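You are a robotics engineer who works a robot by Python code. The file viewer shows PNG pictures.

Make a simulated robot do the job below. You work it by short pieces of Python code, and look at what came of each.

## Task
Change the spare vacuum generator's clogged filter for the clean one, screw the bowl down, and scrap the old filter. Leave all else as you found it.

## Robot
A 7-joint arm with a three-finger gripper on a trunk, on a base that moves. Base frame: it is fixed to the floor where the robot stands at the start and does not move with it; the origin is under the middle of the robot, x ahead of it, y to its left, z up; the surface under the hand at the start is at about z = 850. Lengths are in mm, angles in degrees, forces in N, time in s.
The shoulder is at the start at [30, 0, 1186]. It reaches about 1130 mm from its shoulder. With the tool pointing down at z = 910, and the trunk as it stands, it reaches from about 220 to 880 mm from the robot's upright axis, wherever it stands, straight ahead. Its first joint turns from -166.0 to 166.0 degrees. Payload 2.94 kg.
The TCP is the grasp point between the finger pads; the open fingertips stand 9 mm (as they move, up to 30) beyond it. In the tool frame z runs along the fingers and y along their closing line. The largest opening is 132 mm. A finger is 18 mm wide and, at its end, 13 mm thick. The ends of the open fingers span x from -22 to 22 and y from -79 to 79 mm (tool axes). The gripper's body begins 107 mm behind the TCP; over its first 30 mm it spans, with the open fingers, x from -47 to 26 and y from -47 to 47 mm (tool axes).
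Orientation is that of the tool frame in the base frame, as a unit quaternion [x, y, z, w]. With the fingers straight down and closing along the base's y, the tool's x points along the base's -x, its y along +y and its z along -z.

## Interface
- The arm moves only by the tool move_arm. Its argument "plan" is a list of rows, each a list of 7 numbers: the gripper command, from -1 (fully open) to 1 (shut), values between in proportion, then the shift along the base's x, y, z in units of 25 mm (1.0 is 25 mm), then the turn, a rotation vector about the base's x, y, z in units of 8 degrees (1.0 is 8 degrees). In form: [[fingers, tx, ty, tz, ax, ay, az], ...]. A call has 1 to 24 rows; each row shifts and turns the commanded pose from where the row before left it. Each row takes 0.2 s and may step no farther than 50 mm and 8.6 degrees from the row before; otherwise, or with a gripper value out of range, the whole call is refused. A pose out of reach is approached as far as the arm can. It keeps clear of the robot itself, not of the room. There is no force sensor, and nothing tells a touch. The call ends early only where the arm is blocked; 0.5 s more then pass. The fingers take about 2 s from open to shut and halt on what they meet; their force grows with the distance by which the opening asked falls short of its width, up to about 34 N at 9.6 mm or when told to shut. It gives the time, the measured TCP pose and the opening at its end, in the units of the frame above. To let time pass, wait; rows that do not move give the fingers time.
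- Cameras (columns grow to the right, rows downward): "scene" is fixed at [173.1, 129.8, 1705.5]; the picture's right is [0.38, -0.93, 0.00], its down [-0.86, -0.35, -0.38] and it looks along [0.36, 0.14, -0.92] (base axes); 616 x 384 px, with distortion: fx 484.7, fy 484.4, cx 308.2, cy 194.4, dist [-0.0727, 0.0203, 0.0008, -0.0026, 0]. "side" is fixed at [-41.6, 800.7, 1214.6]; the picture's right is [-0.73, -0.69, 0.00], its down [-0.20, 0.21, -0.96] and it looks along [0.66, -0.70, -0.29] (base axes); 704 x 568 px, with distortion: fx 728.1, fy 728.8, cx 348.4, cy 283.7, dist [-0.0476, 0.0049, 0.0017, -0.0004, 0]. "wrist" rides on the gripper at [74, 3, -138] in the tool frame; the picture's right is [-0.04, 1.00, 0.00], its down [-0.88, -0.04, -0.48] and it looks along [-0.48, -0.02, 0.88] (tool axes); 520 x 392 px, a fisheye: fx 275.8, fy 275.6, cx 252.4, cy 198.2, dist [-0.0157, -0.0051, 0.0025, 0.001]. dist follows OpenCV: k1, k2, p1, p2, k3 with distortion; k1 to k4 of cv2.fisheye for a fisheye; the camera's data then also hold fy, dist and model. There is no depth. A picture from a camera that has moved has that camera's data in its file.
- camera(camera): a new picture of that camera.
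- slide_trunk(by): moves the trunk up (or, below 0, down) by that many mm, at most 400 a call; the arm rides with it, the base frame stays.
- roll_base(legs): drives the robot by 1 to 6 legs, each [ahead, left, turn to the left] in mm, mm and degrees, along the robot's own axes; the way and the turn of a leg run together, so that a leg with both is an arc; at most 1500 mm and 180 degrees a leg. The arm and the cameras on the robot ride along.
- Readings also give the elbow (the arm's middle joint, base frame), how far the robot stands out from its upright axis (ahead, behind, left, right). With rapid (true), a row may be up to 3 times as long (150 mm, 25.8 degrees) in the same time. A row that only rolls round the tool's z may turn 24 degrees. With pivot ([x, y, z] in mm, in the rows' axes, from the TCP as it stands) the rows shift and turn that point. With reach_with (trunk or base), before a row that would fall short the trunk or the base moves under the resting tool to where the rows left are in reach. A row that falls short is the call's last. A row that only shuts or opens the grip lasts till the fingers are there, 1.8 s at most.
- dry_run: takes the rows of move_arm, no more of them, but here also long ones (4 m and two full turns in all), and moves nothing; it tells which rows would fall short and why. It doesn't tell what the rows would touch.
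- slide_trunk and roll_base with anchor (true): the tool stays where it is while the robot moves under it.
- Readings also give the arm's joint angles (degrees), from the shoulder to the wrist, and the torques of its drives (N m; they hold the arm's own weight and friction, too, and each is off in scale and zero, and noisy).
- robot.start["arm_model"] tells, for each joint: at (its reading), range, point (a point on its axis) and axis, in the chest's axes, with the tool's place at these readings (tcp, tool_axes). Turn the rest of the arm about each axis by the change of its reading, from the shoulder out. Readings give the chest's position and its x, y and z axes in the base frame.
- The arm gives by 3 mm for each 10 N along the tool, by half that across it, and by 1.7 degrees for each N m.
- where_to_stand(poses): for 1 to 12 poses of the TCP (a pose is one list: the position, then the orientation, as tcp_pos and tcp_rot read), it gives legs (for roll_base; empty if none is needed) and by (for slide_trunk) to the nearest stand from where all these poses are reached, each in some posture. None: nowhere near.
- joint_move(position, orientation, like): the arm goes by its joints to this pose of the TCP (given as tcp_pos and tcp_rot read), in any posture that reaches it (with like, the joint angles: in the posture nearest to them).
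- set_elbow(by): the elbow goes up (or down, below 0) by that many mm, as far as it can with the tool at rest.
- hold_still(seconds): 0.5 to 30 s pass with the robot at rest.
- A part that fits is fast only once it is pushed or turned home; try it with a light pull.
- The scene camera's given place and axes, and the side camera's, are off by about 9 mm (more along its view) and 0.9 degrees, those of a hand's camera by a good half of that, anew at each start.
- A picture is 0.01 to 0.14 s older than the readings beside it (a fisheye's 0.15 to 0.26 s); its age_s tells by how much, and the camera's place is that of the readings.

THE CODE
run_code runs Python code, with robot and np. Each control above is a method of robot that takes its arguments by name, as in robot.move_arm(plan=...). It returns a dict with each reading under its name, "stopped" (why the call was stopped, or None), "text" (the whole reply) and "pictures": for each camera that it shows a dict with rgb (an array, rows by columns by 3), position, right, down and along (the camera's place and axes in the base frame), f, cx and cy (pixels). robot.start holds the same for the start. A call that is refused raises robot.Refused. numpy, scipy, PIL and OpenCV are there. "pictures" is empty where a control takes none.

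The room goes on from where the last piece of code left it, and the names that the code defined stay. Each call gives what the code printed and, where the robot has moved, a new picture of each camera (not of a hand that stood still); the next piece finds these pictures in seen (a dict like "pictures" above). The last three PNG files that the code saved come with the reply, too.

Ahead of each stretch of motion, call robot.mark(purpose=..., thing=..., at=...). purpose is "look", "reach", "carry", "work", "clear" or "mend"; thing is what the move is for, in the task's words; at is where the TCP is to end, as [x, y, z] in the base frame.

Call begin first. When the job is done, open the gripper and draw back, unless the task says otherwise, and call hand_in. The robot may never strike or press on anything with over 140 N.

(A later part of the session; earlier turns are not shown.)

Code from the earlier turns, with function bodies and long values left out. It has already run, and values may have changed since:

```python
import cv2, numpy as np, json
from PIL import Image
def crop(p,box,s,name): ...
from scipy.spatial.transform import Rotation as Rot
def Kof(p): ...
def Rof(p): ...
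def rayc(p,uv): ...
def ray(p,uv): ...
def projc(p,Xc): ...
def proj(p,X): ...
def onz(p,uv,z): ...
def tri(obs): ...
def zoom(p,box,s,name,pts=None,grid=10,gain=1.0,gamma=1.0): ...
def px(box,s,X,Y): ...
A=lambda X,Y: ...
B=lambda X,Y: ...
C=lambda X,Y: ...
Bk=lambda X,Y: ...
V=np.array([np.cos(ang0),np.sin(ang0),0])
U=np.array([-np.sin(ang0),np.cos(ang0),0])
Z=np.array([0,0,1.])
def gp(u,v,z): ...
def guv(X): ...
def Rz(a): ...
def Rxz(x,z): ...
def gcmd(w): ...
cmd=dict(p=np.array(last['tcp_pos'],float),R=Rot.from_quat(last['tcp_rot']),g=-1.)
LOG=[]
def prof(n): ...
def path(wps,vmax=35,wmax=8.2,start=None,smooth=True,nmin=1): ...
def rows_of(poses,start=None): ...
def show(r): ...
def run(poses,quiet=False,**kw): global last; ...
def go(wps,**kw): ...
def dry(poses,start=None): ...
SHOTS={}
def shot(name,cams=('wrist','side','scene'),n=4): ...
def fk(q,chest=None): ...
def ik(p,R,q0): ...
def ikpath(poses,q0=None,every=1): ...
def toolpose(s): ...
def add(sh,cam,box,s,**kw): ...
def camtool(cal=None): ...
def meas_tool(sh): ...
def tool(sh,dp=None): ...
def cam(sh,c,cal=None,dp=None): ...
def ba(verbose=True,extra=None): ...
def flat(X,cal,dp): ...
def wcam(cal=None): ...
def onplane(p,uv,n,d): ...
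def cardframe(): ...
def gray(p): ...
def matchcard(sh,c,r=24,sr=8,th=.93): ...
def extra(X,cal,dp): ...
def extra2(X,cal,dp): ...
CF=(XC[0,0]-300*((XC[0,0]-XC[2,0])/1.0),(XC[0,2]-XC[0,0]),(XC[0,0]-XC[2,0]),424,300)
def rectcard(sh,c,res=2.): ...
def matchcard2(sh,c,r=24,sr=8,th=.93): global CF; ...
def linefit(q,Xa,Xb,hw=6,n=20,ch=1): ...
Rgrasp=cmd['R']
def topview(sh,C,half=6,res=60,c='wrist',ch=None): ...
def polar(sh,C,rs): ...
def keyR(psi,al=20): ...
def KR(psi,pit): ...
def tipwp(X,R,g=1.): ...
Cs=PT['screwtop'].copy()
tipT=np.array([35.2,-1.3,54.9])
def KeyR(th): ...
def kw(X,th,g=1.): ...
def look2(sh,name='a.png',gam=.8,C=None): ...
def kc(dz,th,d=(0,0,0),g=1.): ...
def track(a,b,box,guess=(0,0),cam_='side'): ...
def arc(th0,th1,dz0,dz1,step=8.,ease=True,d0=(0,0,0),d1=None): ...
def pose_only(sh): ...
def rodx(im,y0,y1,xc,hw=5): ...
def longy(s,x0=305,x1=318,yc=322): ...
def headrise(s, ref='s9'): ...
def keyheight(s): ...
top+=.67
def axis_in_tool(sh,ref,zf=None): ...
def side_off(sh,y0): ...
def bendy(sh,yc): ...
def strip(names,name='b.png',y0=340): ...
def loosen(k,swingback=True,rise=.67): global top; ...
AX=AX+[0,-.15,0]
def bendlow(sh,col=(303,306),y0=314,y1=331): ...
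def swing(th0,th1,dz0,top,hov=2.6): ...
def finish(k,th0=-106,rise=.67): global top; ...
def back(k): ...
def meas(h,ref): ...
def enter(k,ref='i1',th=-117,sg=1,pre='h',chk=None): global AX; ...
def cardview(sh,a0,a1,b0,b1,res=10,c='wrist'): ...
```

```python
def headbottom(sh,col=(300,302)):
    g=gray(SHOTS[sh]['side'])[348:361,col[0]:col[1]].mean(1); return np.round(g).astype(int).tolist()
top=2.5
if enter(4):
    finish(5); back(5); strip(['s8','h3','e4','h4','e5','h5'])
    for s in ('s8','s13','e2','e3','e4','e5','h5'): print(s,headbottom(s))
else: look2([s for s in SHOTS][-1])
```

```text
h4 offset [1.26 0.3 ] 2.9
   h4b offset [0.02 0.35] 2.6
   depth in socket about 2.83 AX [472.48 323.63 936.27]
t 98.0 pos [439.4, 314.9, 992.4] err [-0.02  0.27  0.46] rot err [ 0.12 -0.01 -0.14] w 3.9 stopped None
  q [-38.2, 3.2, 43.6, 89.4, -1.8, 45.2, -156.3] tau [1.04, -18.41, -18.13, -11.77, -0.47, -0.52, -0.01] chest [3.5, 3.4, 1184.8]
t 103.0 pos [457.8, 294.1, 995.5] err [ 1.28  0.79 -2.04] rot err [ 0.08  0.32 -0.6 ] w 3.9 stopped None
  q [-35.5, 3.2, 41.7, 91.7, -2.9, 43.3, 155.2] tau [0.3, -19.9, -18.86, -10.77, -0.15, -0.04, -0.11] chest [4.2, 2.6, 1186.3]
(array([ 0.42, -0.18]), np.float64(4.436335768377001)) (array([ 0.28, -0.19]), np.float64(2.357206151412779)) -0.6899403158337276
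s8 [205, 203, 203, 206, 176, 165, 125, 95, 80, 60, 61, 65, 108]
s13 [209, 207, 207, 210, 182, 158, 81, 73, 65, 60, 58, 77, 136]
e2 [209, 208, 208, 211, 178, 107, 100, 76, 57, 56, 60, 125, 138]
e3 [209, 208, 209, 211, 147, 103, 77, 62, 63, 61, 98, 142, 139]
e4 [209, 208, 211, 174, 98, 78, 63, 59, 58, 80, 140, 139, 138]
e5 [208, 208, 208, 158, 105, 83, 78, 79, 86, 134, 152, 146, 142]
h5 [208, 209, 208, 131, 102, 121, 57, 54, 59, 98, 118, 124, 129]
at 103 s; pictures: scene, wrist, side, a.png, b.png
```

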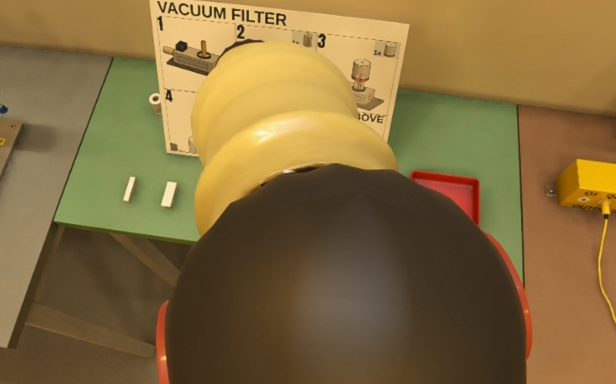

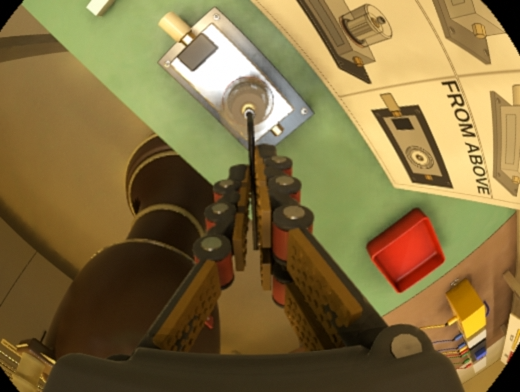

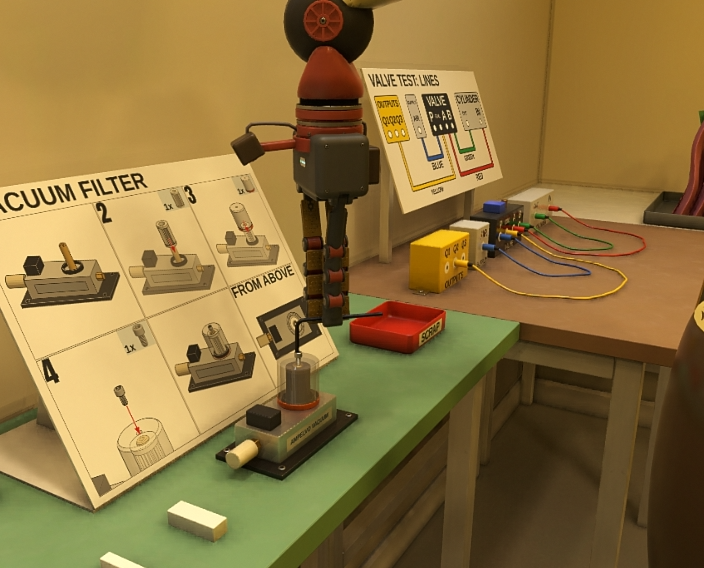

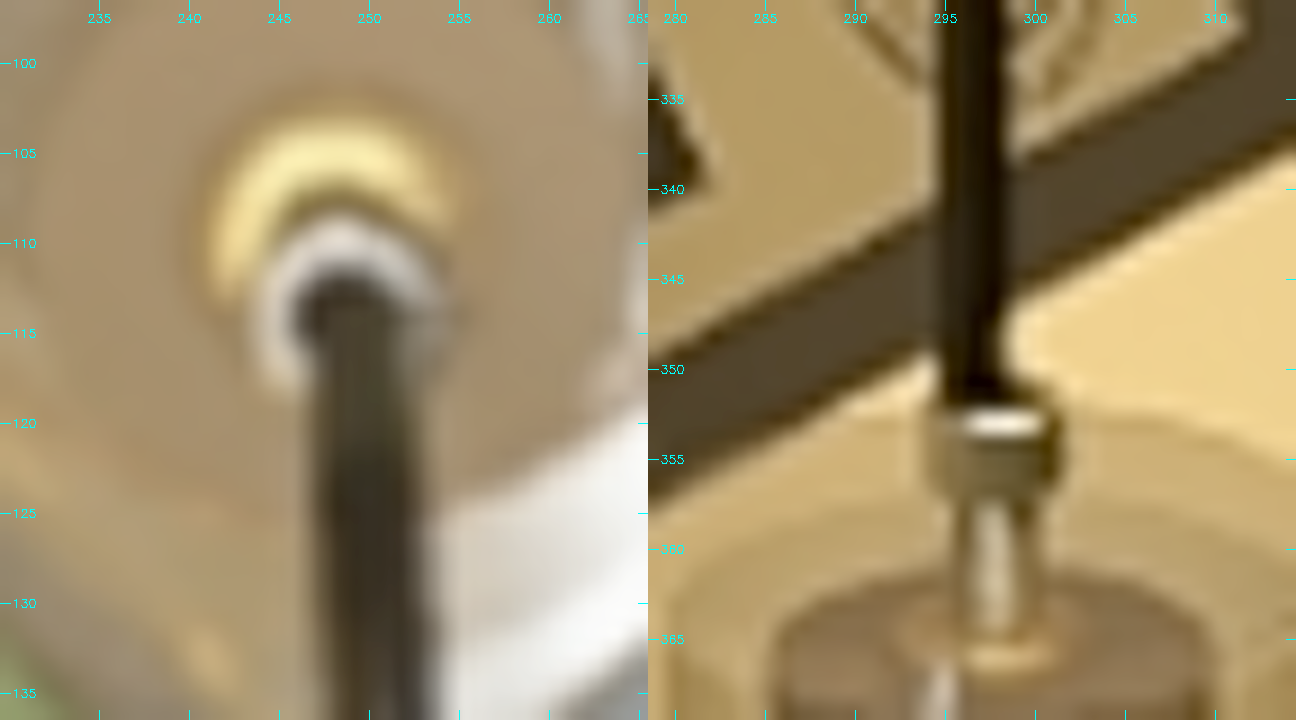

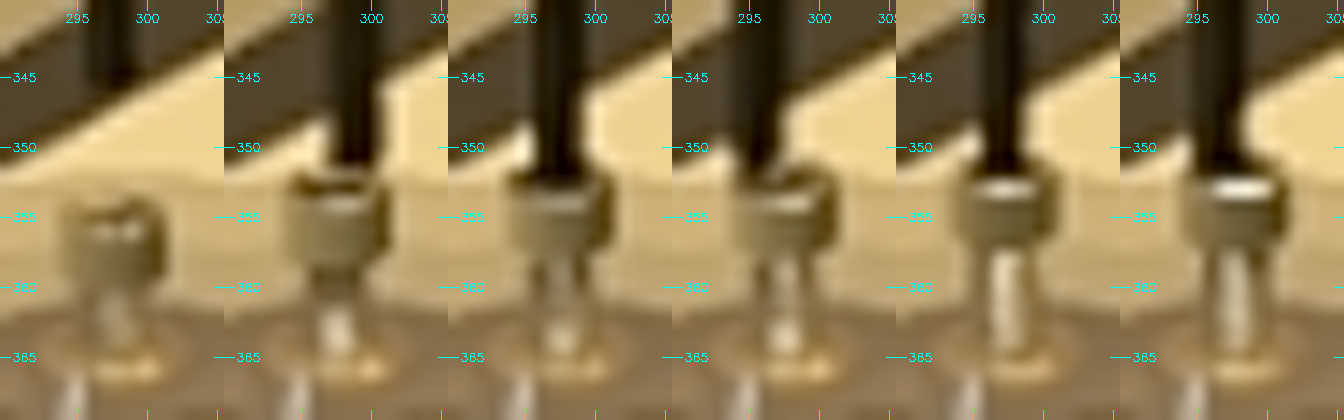

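```python
for s,t in (('h1',4.55),('h2',5.22),('h2b',2.5),('h3',4.49),('h3b',3.39),('h4',5.16),('h4b',4.0),('h5',5.77),('i1',-2.75),('hi3',-1.11),('hi4',-.5)):
    c=SHOTS[s]['cmd']; dz=(c['p']+c['R'].apply(tipT))[2]-AX[2]; print(s,'cmd',round(dz,2),'true tip above first head top',round(-3+(327.1-bendlow(s))/.91,2),SHOTS[s]['last']['tcp_pos'][2]-c['p'][2])
print([rodx(gray(SHOTS[s]['wrist']),119,122,249.5,6)[0].round(2) for s in ('h1','h3','h4','h5')])
Image.fromarray(np.hstack([zoom(SHOTS[s]['side'],(288,300,388,366),8,None,gamma=.7) for s in ('h3','h5')])).save('b.png')
```

```text
h1 cmd 4.55 true tip above first head top 4.74 2.376266821782224
h2 cmd 5.22 true tip above first head top 4.09 0.40626682178208284
h2b cmd 2.52 true tip above first head top 1.49 0.40626682178219653
h3 cmd 4.49 true tip above first head top 3.08 0.636266821782101
h3b cmd 3.39 true tip above first head top 3.07 0.43626682178216925
h4 cmd 5.16 true tip above first head top 3.73 0.46626682178214196
h4b cmd 4.0 true tip above first head top 2.08 -0.6737331782178444
h5 cmd 5.77 true tip above first head top 3.13 -2.043733178217849
i1 cmd -2.75 true tip above first head top -3.04 2.2762668217820874
hi3 cmd -1.11 true tip above first head top -0.82 1.8362668217821465
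hi4 cmd -0.5 true tip above first head top -0.33 1.8262668217821556
[np.float64(249.88), np.float64(249.68), np.float64(249.78), np.float64(249.75)]
at 103 s; pictures: b.png
```

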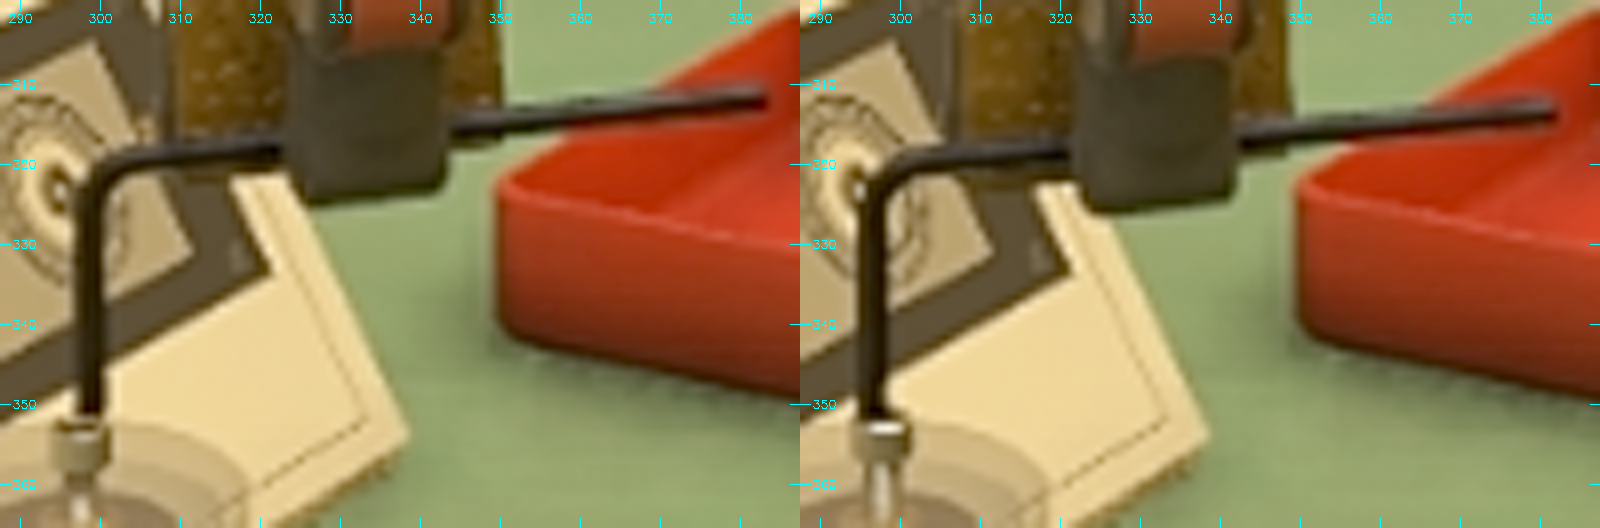

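```python
top=3.15
AX=AX+[-.4,-.2,2.6]
run([kc(top+1.2,-117),kc(top+2.2,-117)])
shot('h5a',n=5); look2('h5a'); s='h5a'
print('true tip',-3+(327.1-bendlow(s))/.91,'cmd',top+2.2); meas(s,'i1'); print(side_off(s,346))
Image.fromarray(np.hstack([zoom(SHOTS[s]['side'],(288,300,388,366),8,None,gamma=.7) for s in ('h3','h5a')])).save('b.png')
for l in LOG[-16:]: print(l['r']['t'],np.round(np.array(l['r']['tcp_pos'])-l['cmd']['p'],1),l['r']['chest position'],l['r']['trunk travel left (down, up)'])
```

```text
t 103.8 pos [457.2, 295.5, 998.7] err [ 1.08  2.39 -1.02] rot err [-0.06  0.11 -0.34] w 3.9 stopped None
  q [-35.5, 3.1, 41.5, 91.7, -2.9, 43.6, 155.0] tau [0.29, -19.78, -18.47, -11.58, -0.08, -0.11, -0.11] chest [4.2, 2.5, 1186.3]
true tip 5.609105604035538 cmd 5.35
   h5a offset [-0.27  1.1 ] 3.3
-0.7493559376657407
56.1 [-0.7  0.6  0.4] [3.2, 4.0, 1184.5] [-250.0, 290.0]
57.4 [-0.4  1.2  2.2] [3.0, 3.8, 1184.6] [-250.0, 290.0]
62.5 [0.5 0.8 2.2] [4.8, 4.1, 1185.9] [-250.0, 290.0]
65.8 [-0.5  0.7  2.5] [3.5, 4.5, 1186.3] [-250.0, 290.0]
71.0 [ 0.3 -0.4  0.6] [3.8, 4.4, 1186.3] [-250.0, 290.0]
71.8 [0.9 0.7 0.4] [3.9, 4.4, 1186.4] [-250.0, 290.0]
73.2 [0.5 0.  1.8] [3.0, 3.1, 1186.6] [-250.0, 290.0]
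78.5 [ 1.1  1.4 -0.2] [4.5, 3.0, 1185.0] [-250.0, 290.0]
82.0 [-0.   0.4  1.2] [1.8, 2.9, 1185.4] [-250.0, 290.0]
87.0 [1.1 0.1 0.5] [2.9, 3.9, 1186.1] [-250.0, 290.0]
87.7 [ 1.1 -0.  -0.7] [2.8, 3.8, 1186.2] [-250.0, 290.0]
89.1 [ 1.8 -0.6  1.8] [2.7, 3.7, 1186.2] [-250.0, 290.0]
94.2 [1.9 0.5 2.5] [3.7, 4.9, 1185.8] [-250.0, 290.0]
98.0 [-0.   0.3  0.5] [3.5, 3.4, 1184.8] [-250.0, 290.0]
103.0 [ 1.3  0.8 -2. ] [4.2, 2.6, 1186.3] [-250.0, 290.0]
103.8 [ 1.1  2.4 -1. ] [4.2, 2.5, 1186.3] [-250.0, 290.0]
at 104 s; pictures: scene, wrist, side, a.png, b.png
```

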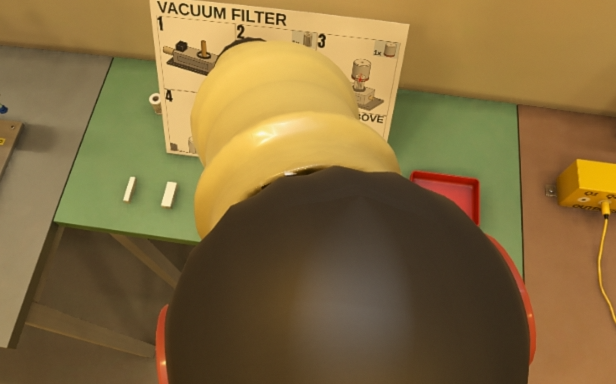

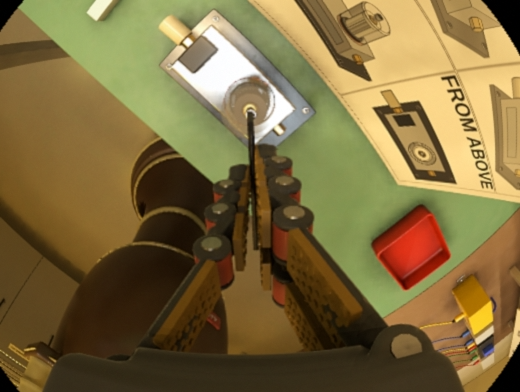

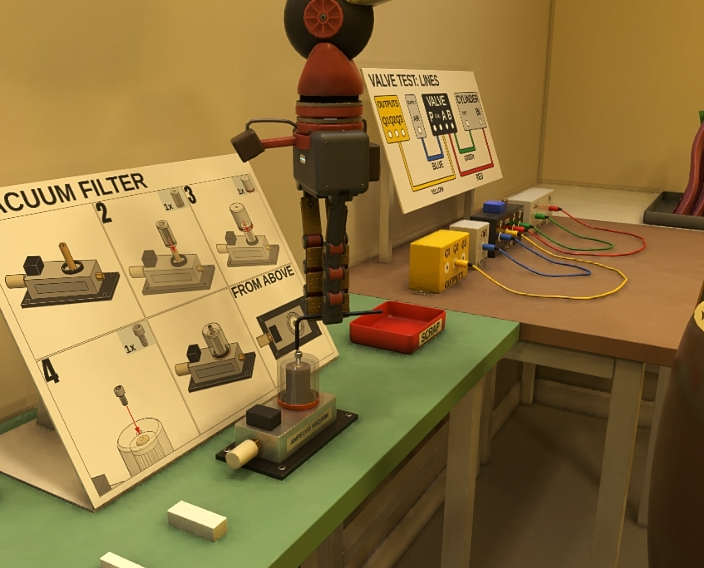

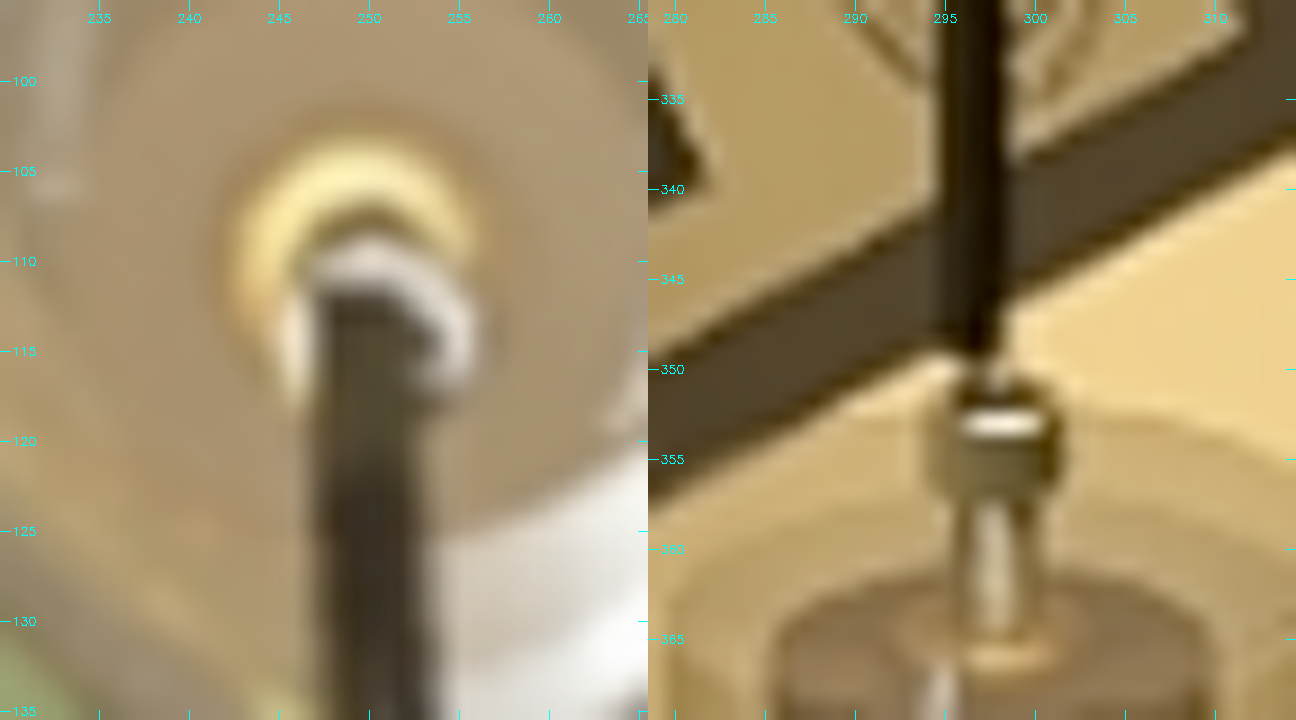

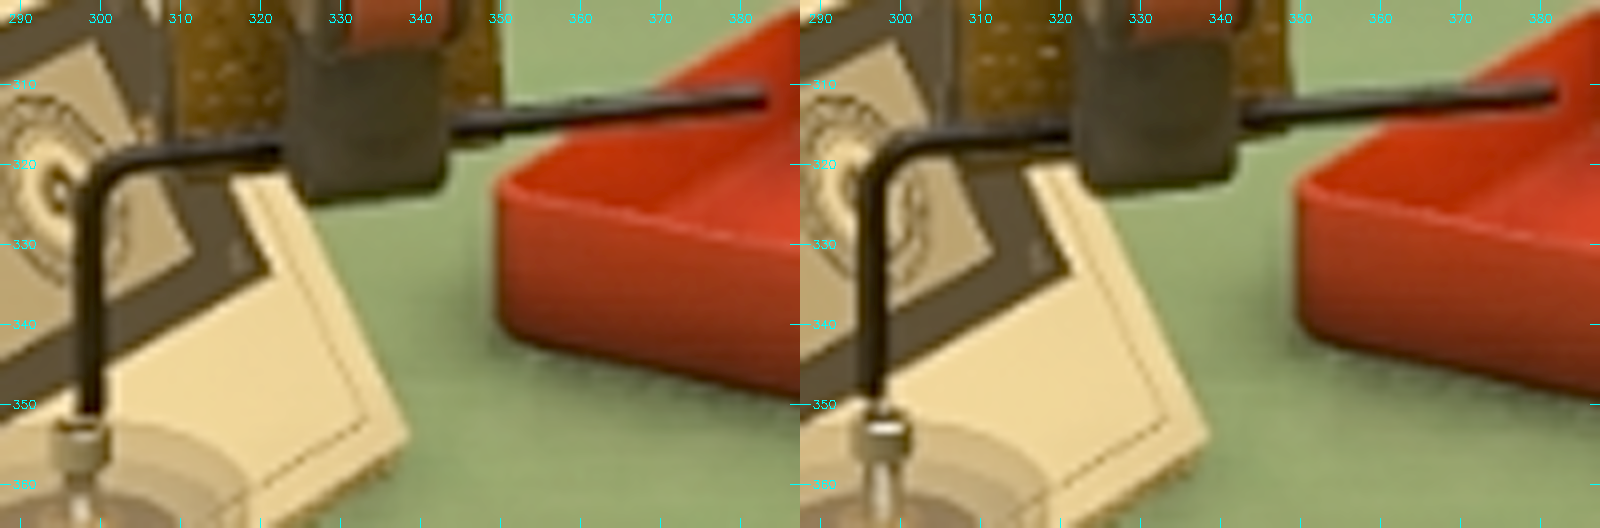

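```python
tipT=tipT+[.5,0,-.7]; dT=np.array([.03,-.032,1]);dT/=np.linalg.norm(dT)
AX=cmd['p']+cmd['R'].apply(tipT)-(top+2.3)*Z
XTRA=np.array([.45,0,0])
def meas(h,ref):
    e,res=axis_in_tool(h,ref); e=e+tool(h)[1].apply(XTRA)[:2]; print('  ',h,'offset',e,round(res,1)); return e,res
SHOTS['h5x']=SHOTS['h5a']; SHOTS['g5']=SHOTS['h5a']
if enter(5,pre='g'):
    run(arc(-106,45,top-3,top-3+.3,step=8.3)); shot('m6',n=5); look2('m6')
    strip(['e4','e5','h5a','gi5','m6'])
    for s in ('e4','e5','h5','gi5','m6'): print(s,headbottom(s))
else: look2([s for s in SHOTS][-1])
```

```text
g5 offset [-0.04  1.49] 3.3
   g5b offset [ 0.04 -0.5 ] 3.0
   depth in socket about -0.2 AX [472.3  323.01 939.46]
at 106 s; pictures: scene, wrist, side, a.png
```

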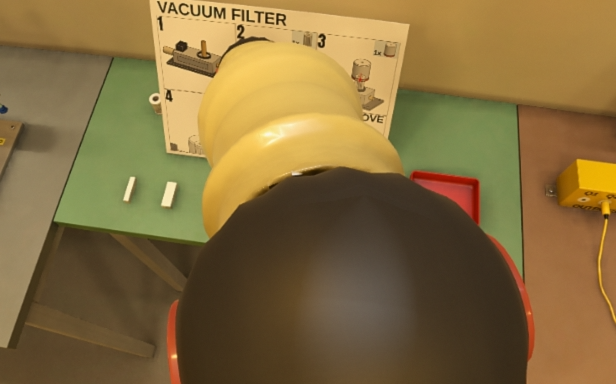

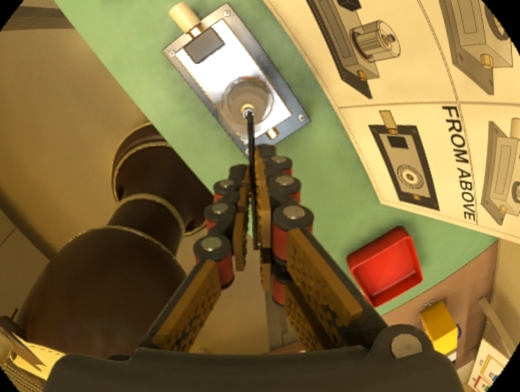

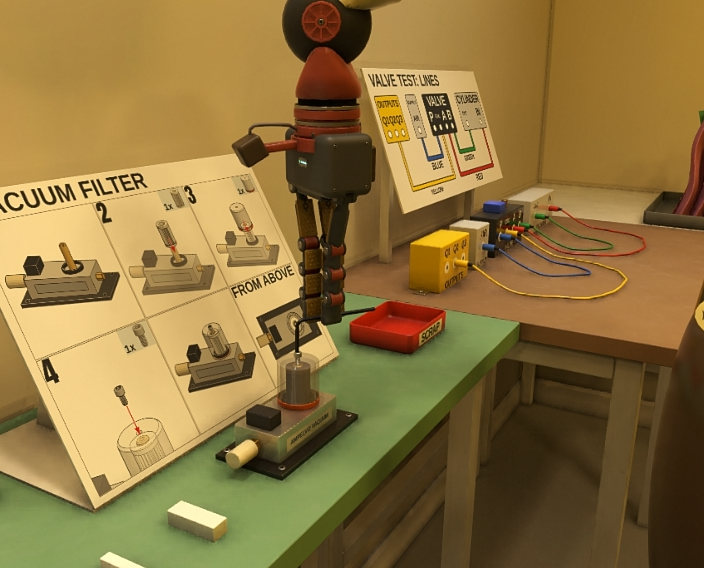

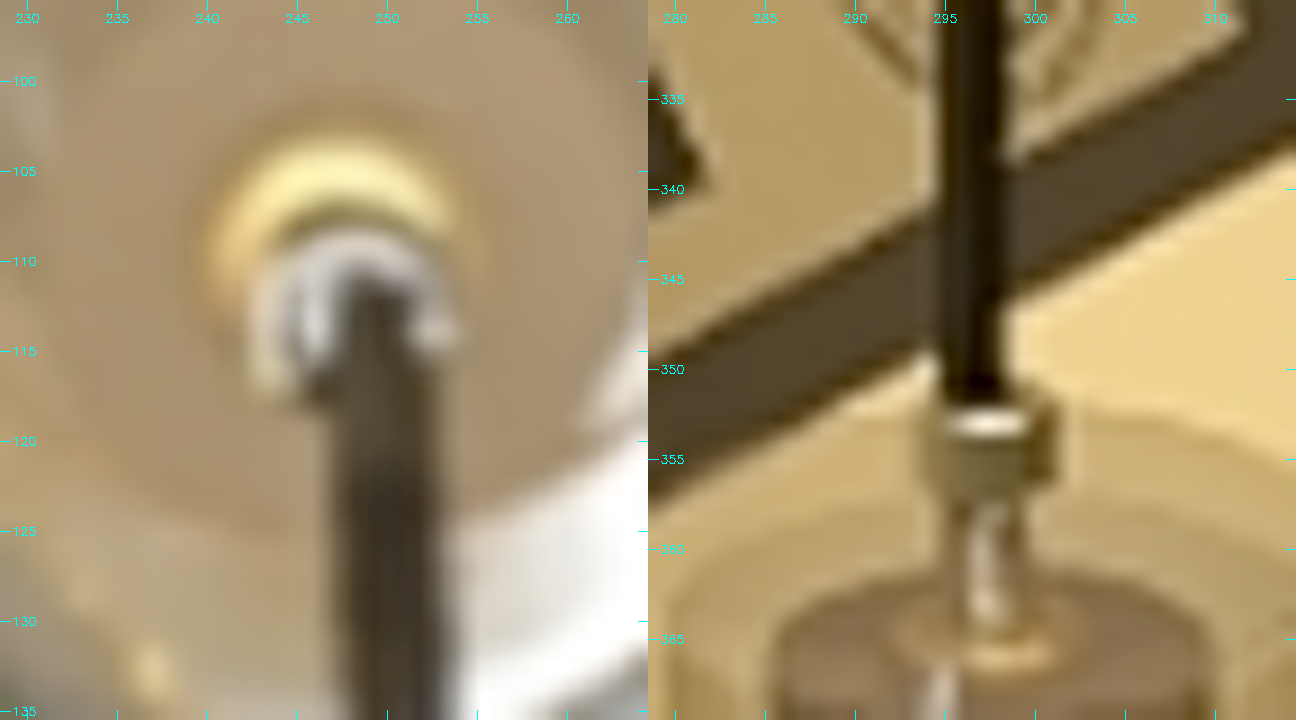

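```python
robot.mark(purpose='mend',thing='hex key into the bowl screw',at=kc(top-3,-106)[0].tolist())
print(meas('gi5','i2b'))
AX=AX+[-.7,.1,0]
run([kc(top-1.5,-107),kc(top+.6,-109)]); shot('g6',n=5); look2('g6'); s='g6'
print('true tip',-3+(327.1-bendlow(s))/.91,'top',top); meas(s,'i2b'); print(side_off(s,348))
```

```text
gi5 offset [ 1.34 -0.17] 3.3
(array([ 1.34, -0.17]), np.float64(3.3265564881189214))
t 106.9 pos [462.5, 292.2, 996.6] err [ 2.4   1.16 -1.87] rot err [-0.41  0.13 -0.41] w 3.7 stopped None
  q [-35.4, 3.0, 42.8, 90.1, -3.8, 44.6, 147.6] tau [0.01, -20.46, -18.74, -12.42, -0.06, -0.11, -0.18] chest [5.3, 3.6, 1184.6]
true tip 3.712257246394759 top 3.15
   g6 offset [-0.28 -0.77] 2.8
0.3319161189079074
at 107 s; pictures: scene, wrist, side, a.png
```

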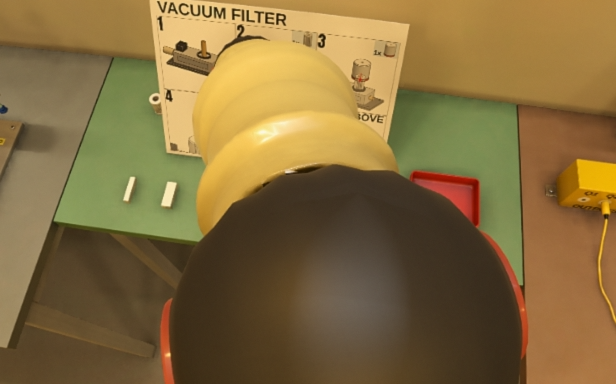

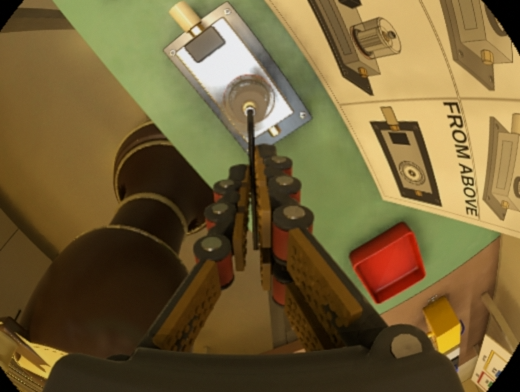

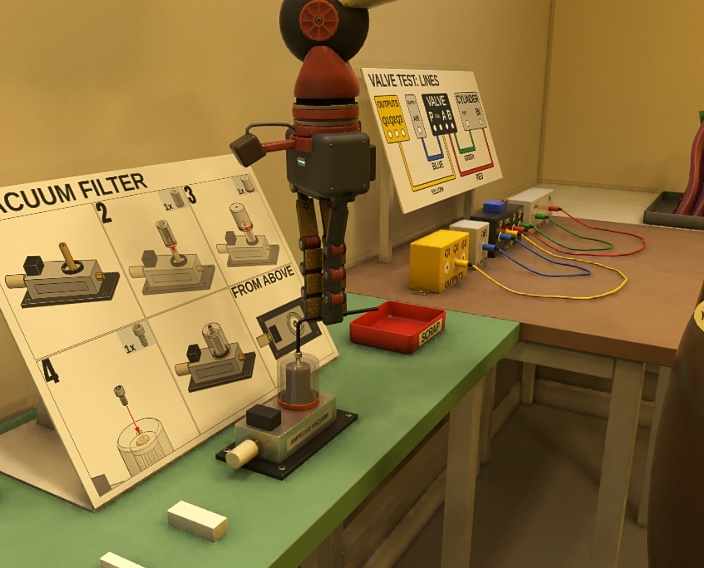

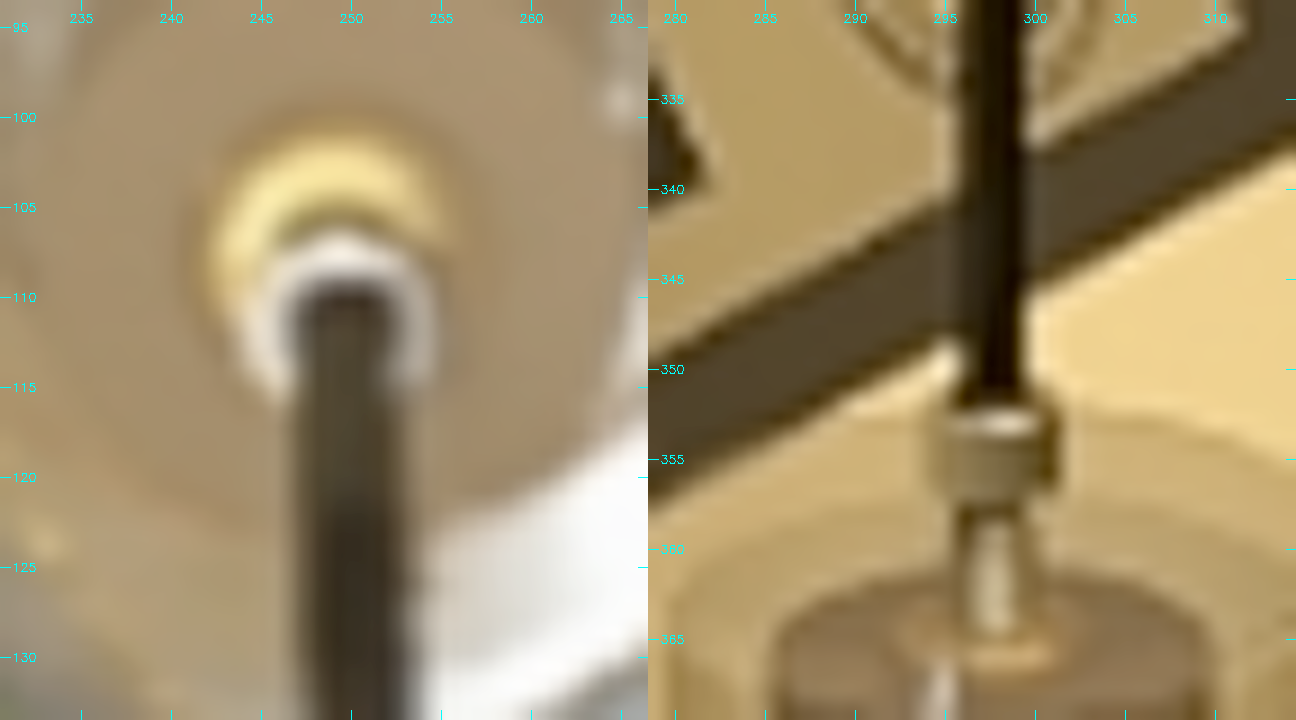

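```python
AX=AX+[-.15,.1,0]
run([kc(top-.4,-109),kc(top-1.5,-109),kc(top-2.6,-108)]); shot('g7',n=5); look2('g7'); s='g7'
print('true tip',-3+(327.1-bendlow(s))/.91,'top',top); meas(s,'i2b'); print(side_off(s,348))
Image.fromarray(np.hstack([zoom(SHOTS[s]['side'],(288,300,388,366),8,None,gamma=.7) for s in ('i2b','g7')])).save('b.png')
```

```text
t 107.8 pos [461.8, 291.9, 995.2] err [ 1.29  0.95 -0.07] rot err [-0.38 -0.11 -0.51] w 3.8 stopped None
  q [-35.4, 3.0, 43.0, 90.2, -3.8, 44.0, 146.6] tau [-0.07, -18.33, -17.63, -9.58, 0.1, 0.05, 0.02] chest [4.0, 2.7, 1184.9]
true tip 2.2464935216275137 top 3.15
   g7 offset [-0.38 -0.34] 2.4
0.10645834823248664
at 108 s; pictures: scene, wrist, side, a.png, b.png
```

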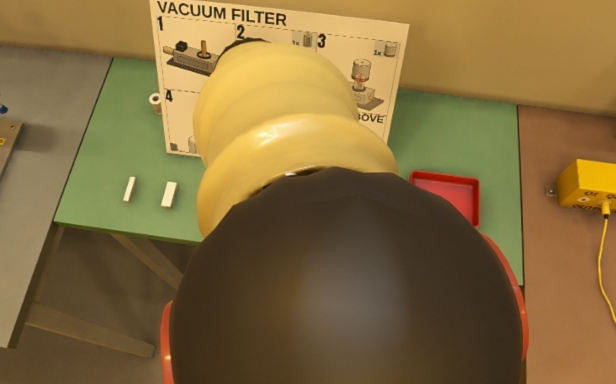

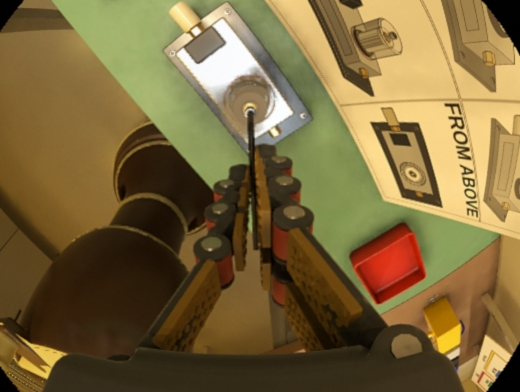

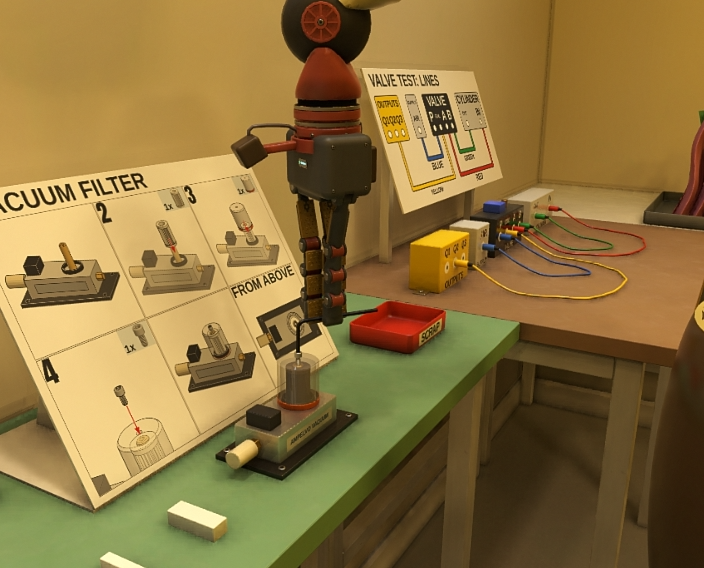

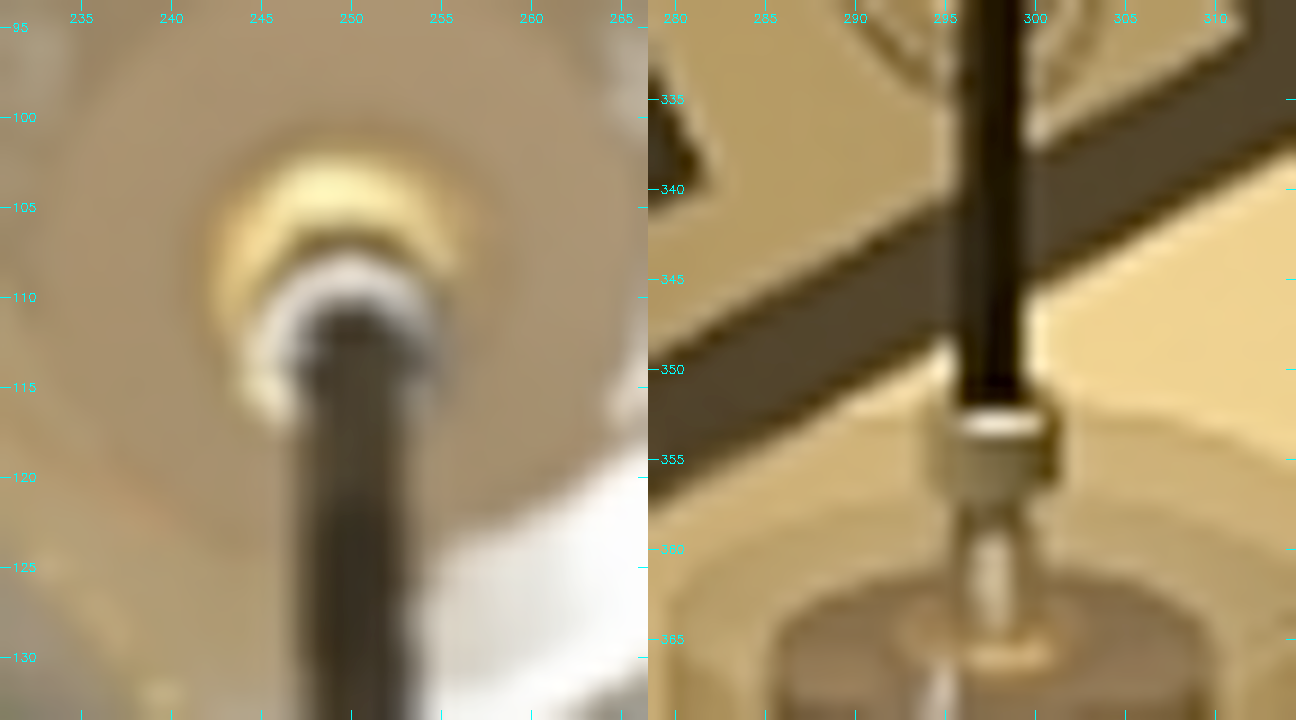

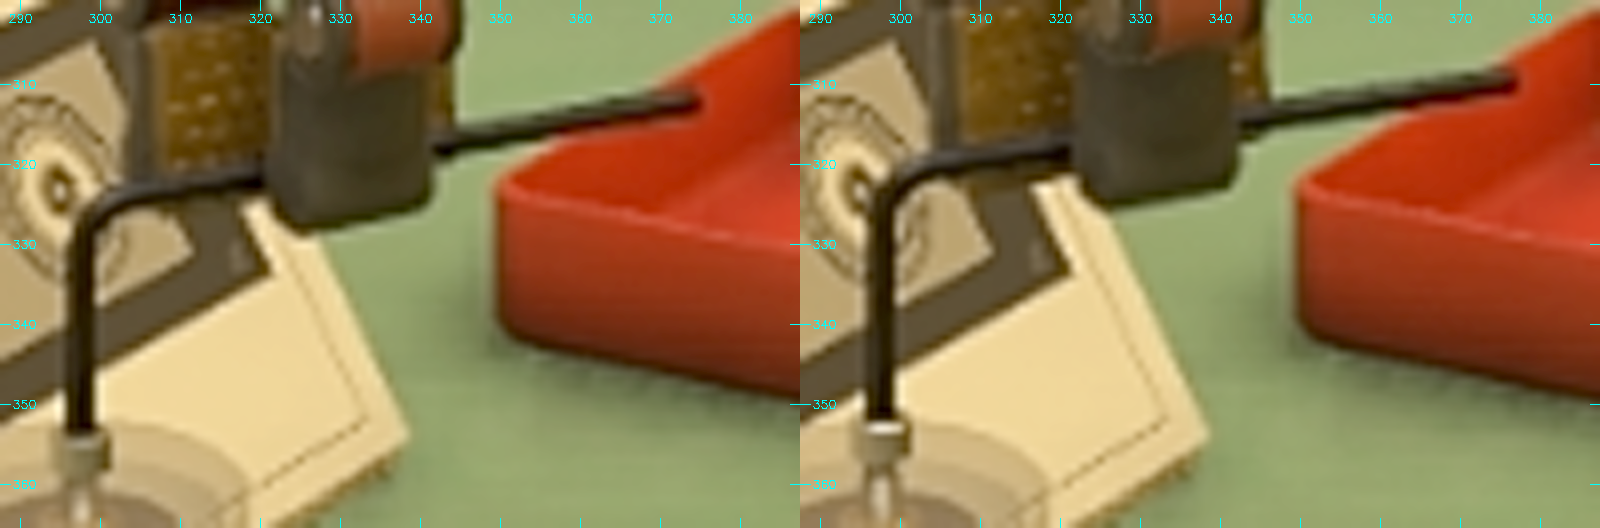

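```python
robot.mark(purpose='work',thing='bowl screw (loosen with hex key)',at=kc(top-3,100)[0].tolist())
run(arc(-108,76,top-2.6,top-2.8,step=8.3)); shot('m6',n=5); look2('m6')
strip(['e4','e5','h5a','g7','m6'])
for s in ('e4','e5','h5','g6','g7','m6'): print(s,headbottom(s),headbottom(s,(295,297)))
print(matchcard2('m6','wrist'),pose_only('m6'));p,R=tool('m6');print(p+R.apply(tipT)-Cs)
```

```text
t 113.6 pos [482.9, 357.9, 995.7] err [2.79 1.75 0.63] rot err [-0.14  0.03 -0.08] w 3.8 stopped None
  q [-37.1, 10.7, 39.2, 83.2, 3.4, 46.6, -41.1] tau [1.34, -21.43, -17.0, -11.2, 0.06, 0.39, -0.17] chest [3.9, 2.9, 1184.8]
e4 [209, 208, 211, 174, 98, 78, 63, 59, 58, 80, 140, 139, 138] [39, 97, 137, 112, 33, 65, 115, 106, 105, 105, 115, 94, 100]
e5 [208, 208, 208, 158, 105, 83, 78, 79, 86, 134, 152, 146, 142] [36, 80, 123, 62, 46, 126, 88, 87, 87, 85, 98, 102, 101]
h5 [208, 209, 208, 131, 102, 121, 57, 54, 59, 98, 118, 124, 129] [23, 23, 32, 28, 46, 118, 98, 96, 94, 98, 113, 109, 106]
g6 [203, 203, 201, 143, 99, 94, 62, 63, 64, 110, 147, 133, 133] [45, 119, 160, 100, 74, 127, 107, 106, 108, 113, 97, 97, 101]
g7 [210, 210, 209, 139, 97, 118, 64, 63, 65, 118, 148, 134, 134] [43, 99, 134, 94, 86, 130, 104, 104, 105, 111, 107, 101, 103]
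m6 [187, 187, 186, 118, 79, 82, 62, 63, 64, 92, 119, 116, 119] [48, 128, 166, 105, 67, 91, 100, 98, 98, 103, 110, 103, 104]
10 (10, np.float64(0.15279393209461403), array([0.19, 0.34, 0.29]))
[0.16 0.4  2.62]
at 114 s; pictures: scene, wrist, side, a.png, b.png
```

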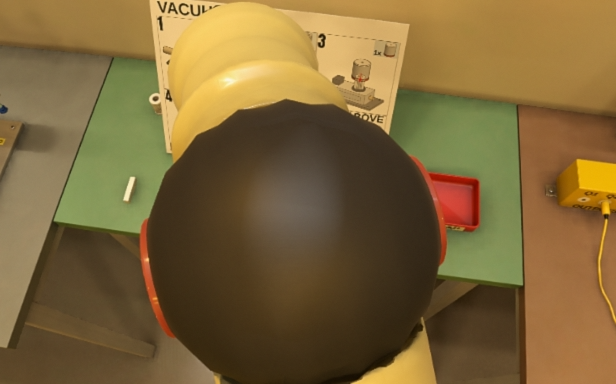

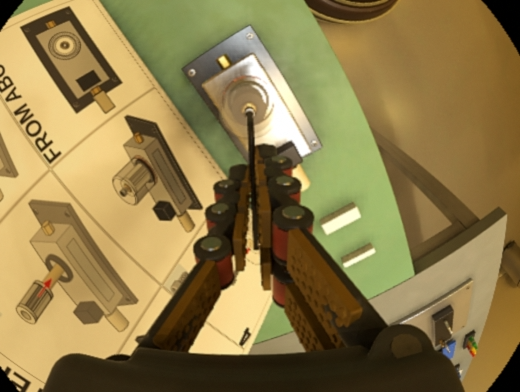

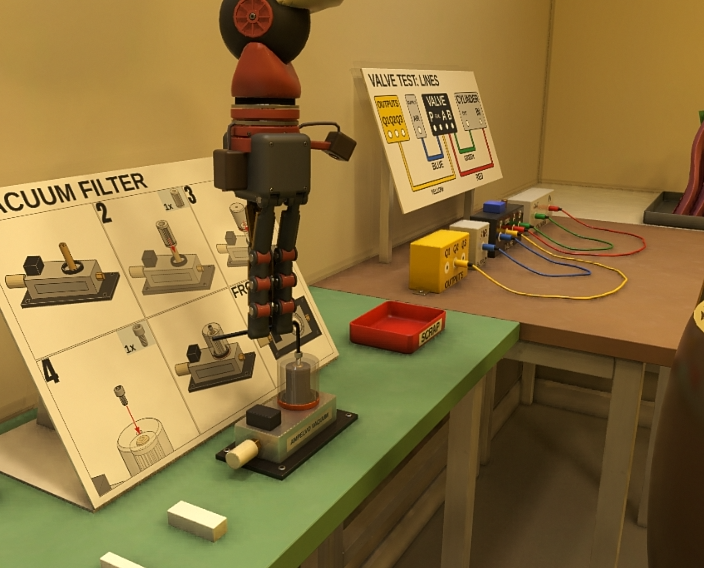

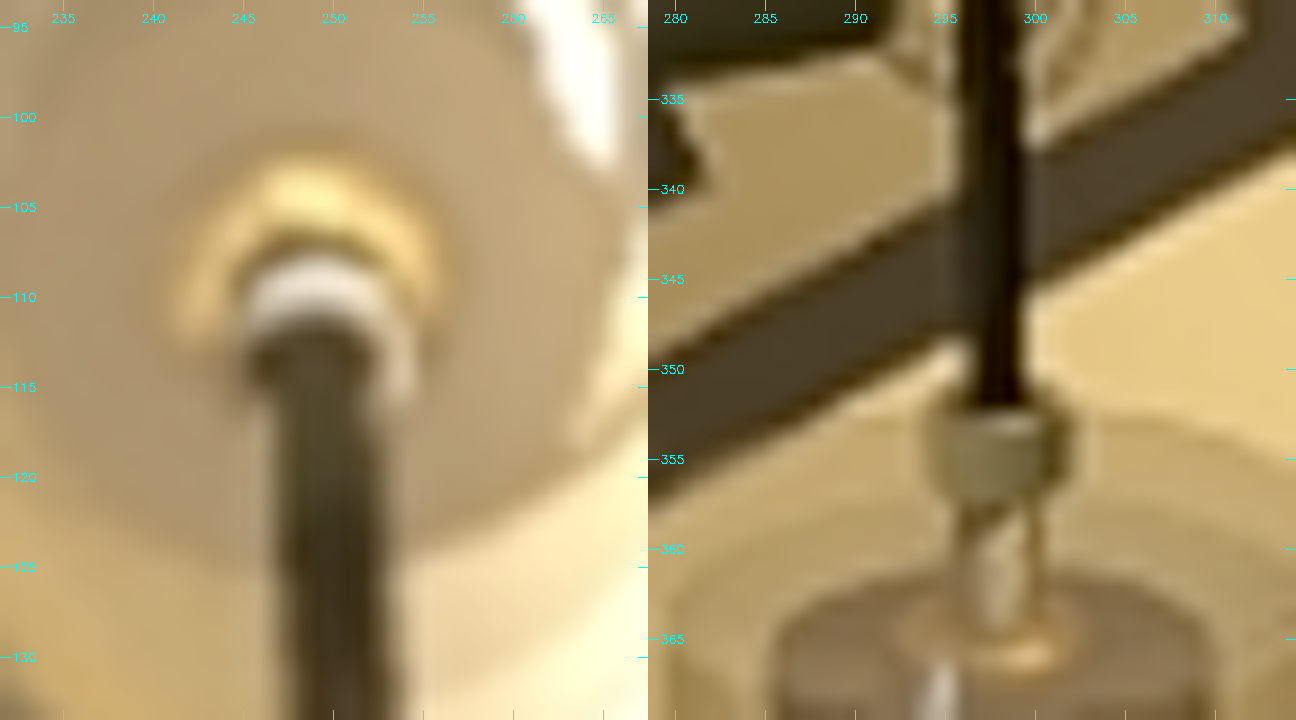

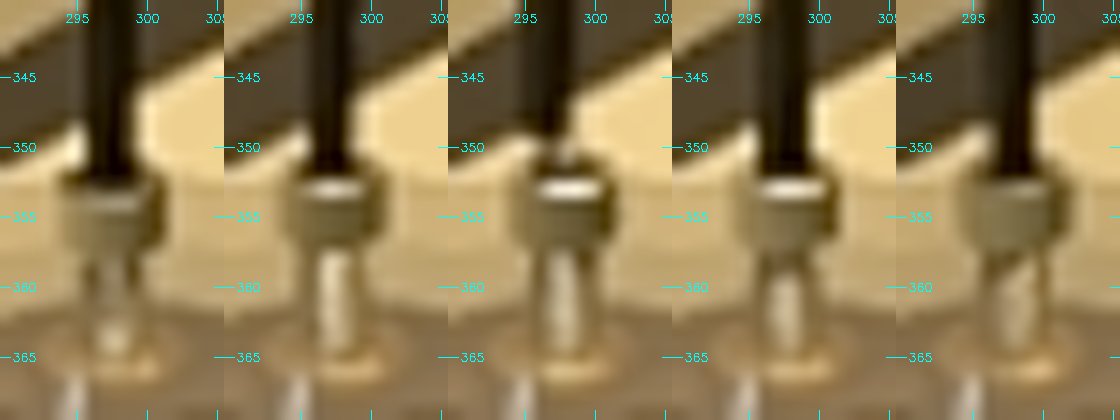

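```python
def drift(sh):
    p,R=tool(sh); c=SHOTS[sh]['cmd']; return p-c['p'],(R*c['R'].inv())
print(drift('m6')[0],drift('m6')[1].as_rotvec(degrees=True))
add('s5','wrist',(200,85),6,r1_br=(193,48),r1_fr=(402,95),r1_fl=(405,277)); print(matchcard2('s5','wrist'),pose_only('s5'))
pG,RG=tool('s5'); print('true grasp pose',guv(pG),drift('s5')[0])
DR=np.array([2.0,1.2,-1.5])
pput=pG-3.5*U
t0=cmd['p']+cmd['R'].apply(tipT)
def KR(psi,pit): return Rz(psi)*Rot.from_rotvec(U*np.radians(pit))*Rgrasp
above=pput+19*Z-DR
wps=[tipwp(t0+[0,0,12],KeyR(78)),tipwp(t0+30*U-5*V+24*Z,KeyR(88)),tipwp(gp(115,-18,945),KR(-6,55)),(above+[0,0,22]-12*U,KR(0,14),1.),(above,Rgrasp,1.)]
poses=path(wps,vmax=[7,22,30,30,14],wmax=8); print(len(poses)); print(ikpath(poses)[::4]); print(np.array([guv(a[0]+a[1].apply(tipT)) for a in poses])[::2])
robot.mark(purpose='carry',thing='hex key (onto its rests)',at=pput.tolist())
run(poses); shot('k1',n=5)
zoom(SHOTS['k1']['wrist'],(190,60,340,270),5,'a.png',gamma=.6); strip(['m6','k1'])
```

```text
[2.7  1.17 0.67] [ 0.02  0.07 -1.34]
7 (10, np.float64(0.26869738754019046), array([0.42, 0.26, 0.27]))
true grasp pose [220.68 -53.74 879.21] [-1.45 -1.05  2.35]
16
[[-37.05  11.28  39.03  82.64   3.43  46.94 -41.69]
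 [-42.83  10.7   38.08  82.     1.39  48.22 -47.76]
 [-58.05   8.48  45.15  82.34 -23.48  35.02 -22.59]
 [-73.02  -3.11  81.66  65.76 -82.87  40.84  39.23]]
[[ -8.93  -1.81 942.1 ]
 [ -4.41  -2.6  953.64]
 [ 36.72  -8.73 960.42]
 [ 89.88 -15.07 949.67]
 [125.42 -16.25 931.23]
 [145.45 -14.   908.57]
 [166.11 -14.02 889.6 ]
 [177.84  -8.32 879.  ]]
t 117.5 pos [363.4, 528.7, 900.1] err [0.12 0.42 0.39] rot err [ 0.69  0.39 -0.01] w 3.8 stopped None
  q [-78.0, 5.2, 85.8, 60.3, -99.3, 55.0, 59.2] tau [0.93, -20.56, -19.39, -9.31, -1.08, 1.79, -0.16] chest [0.9, 5.5, 1186.2]
at 117 s; pictures: scene, wrist, side, a.png, b.png
```

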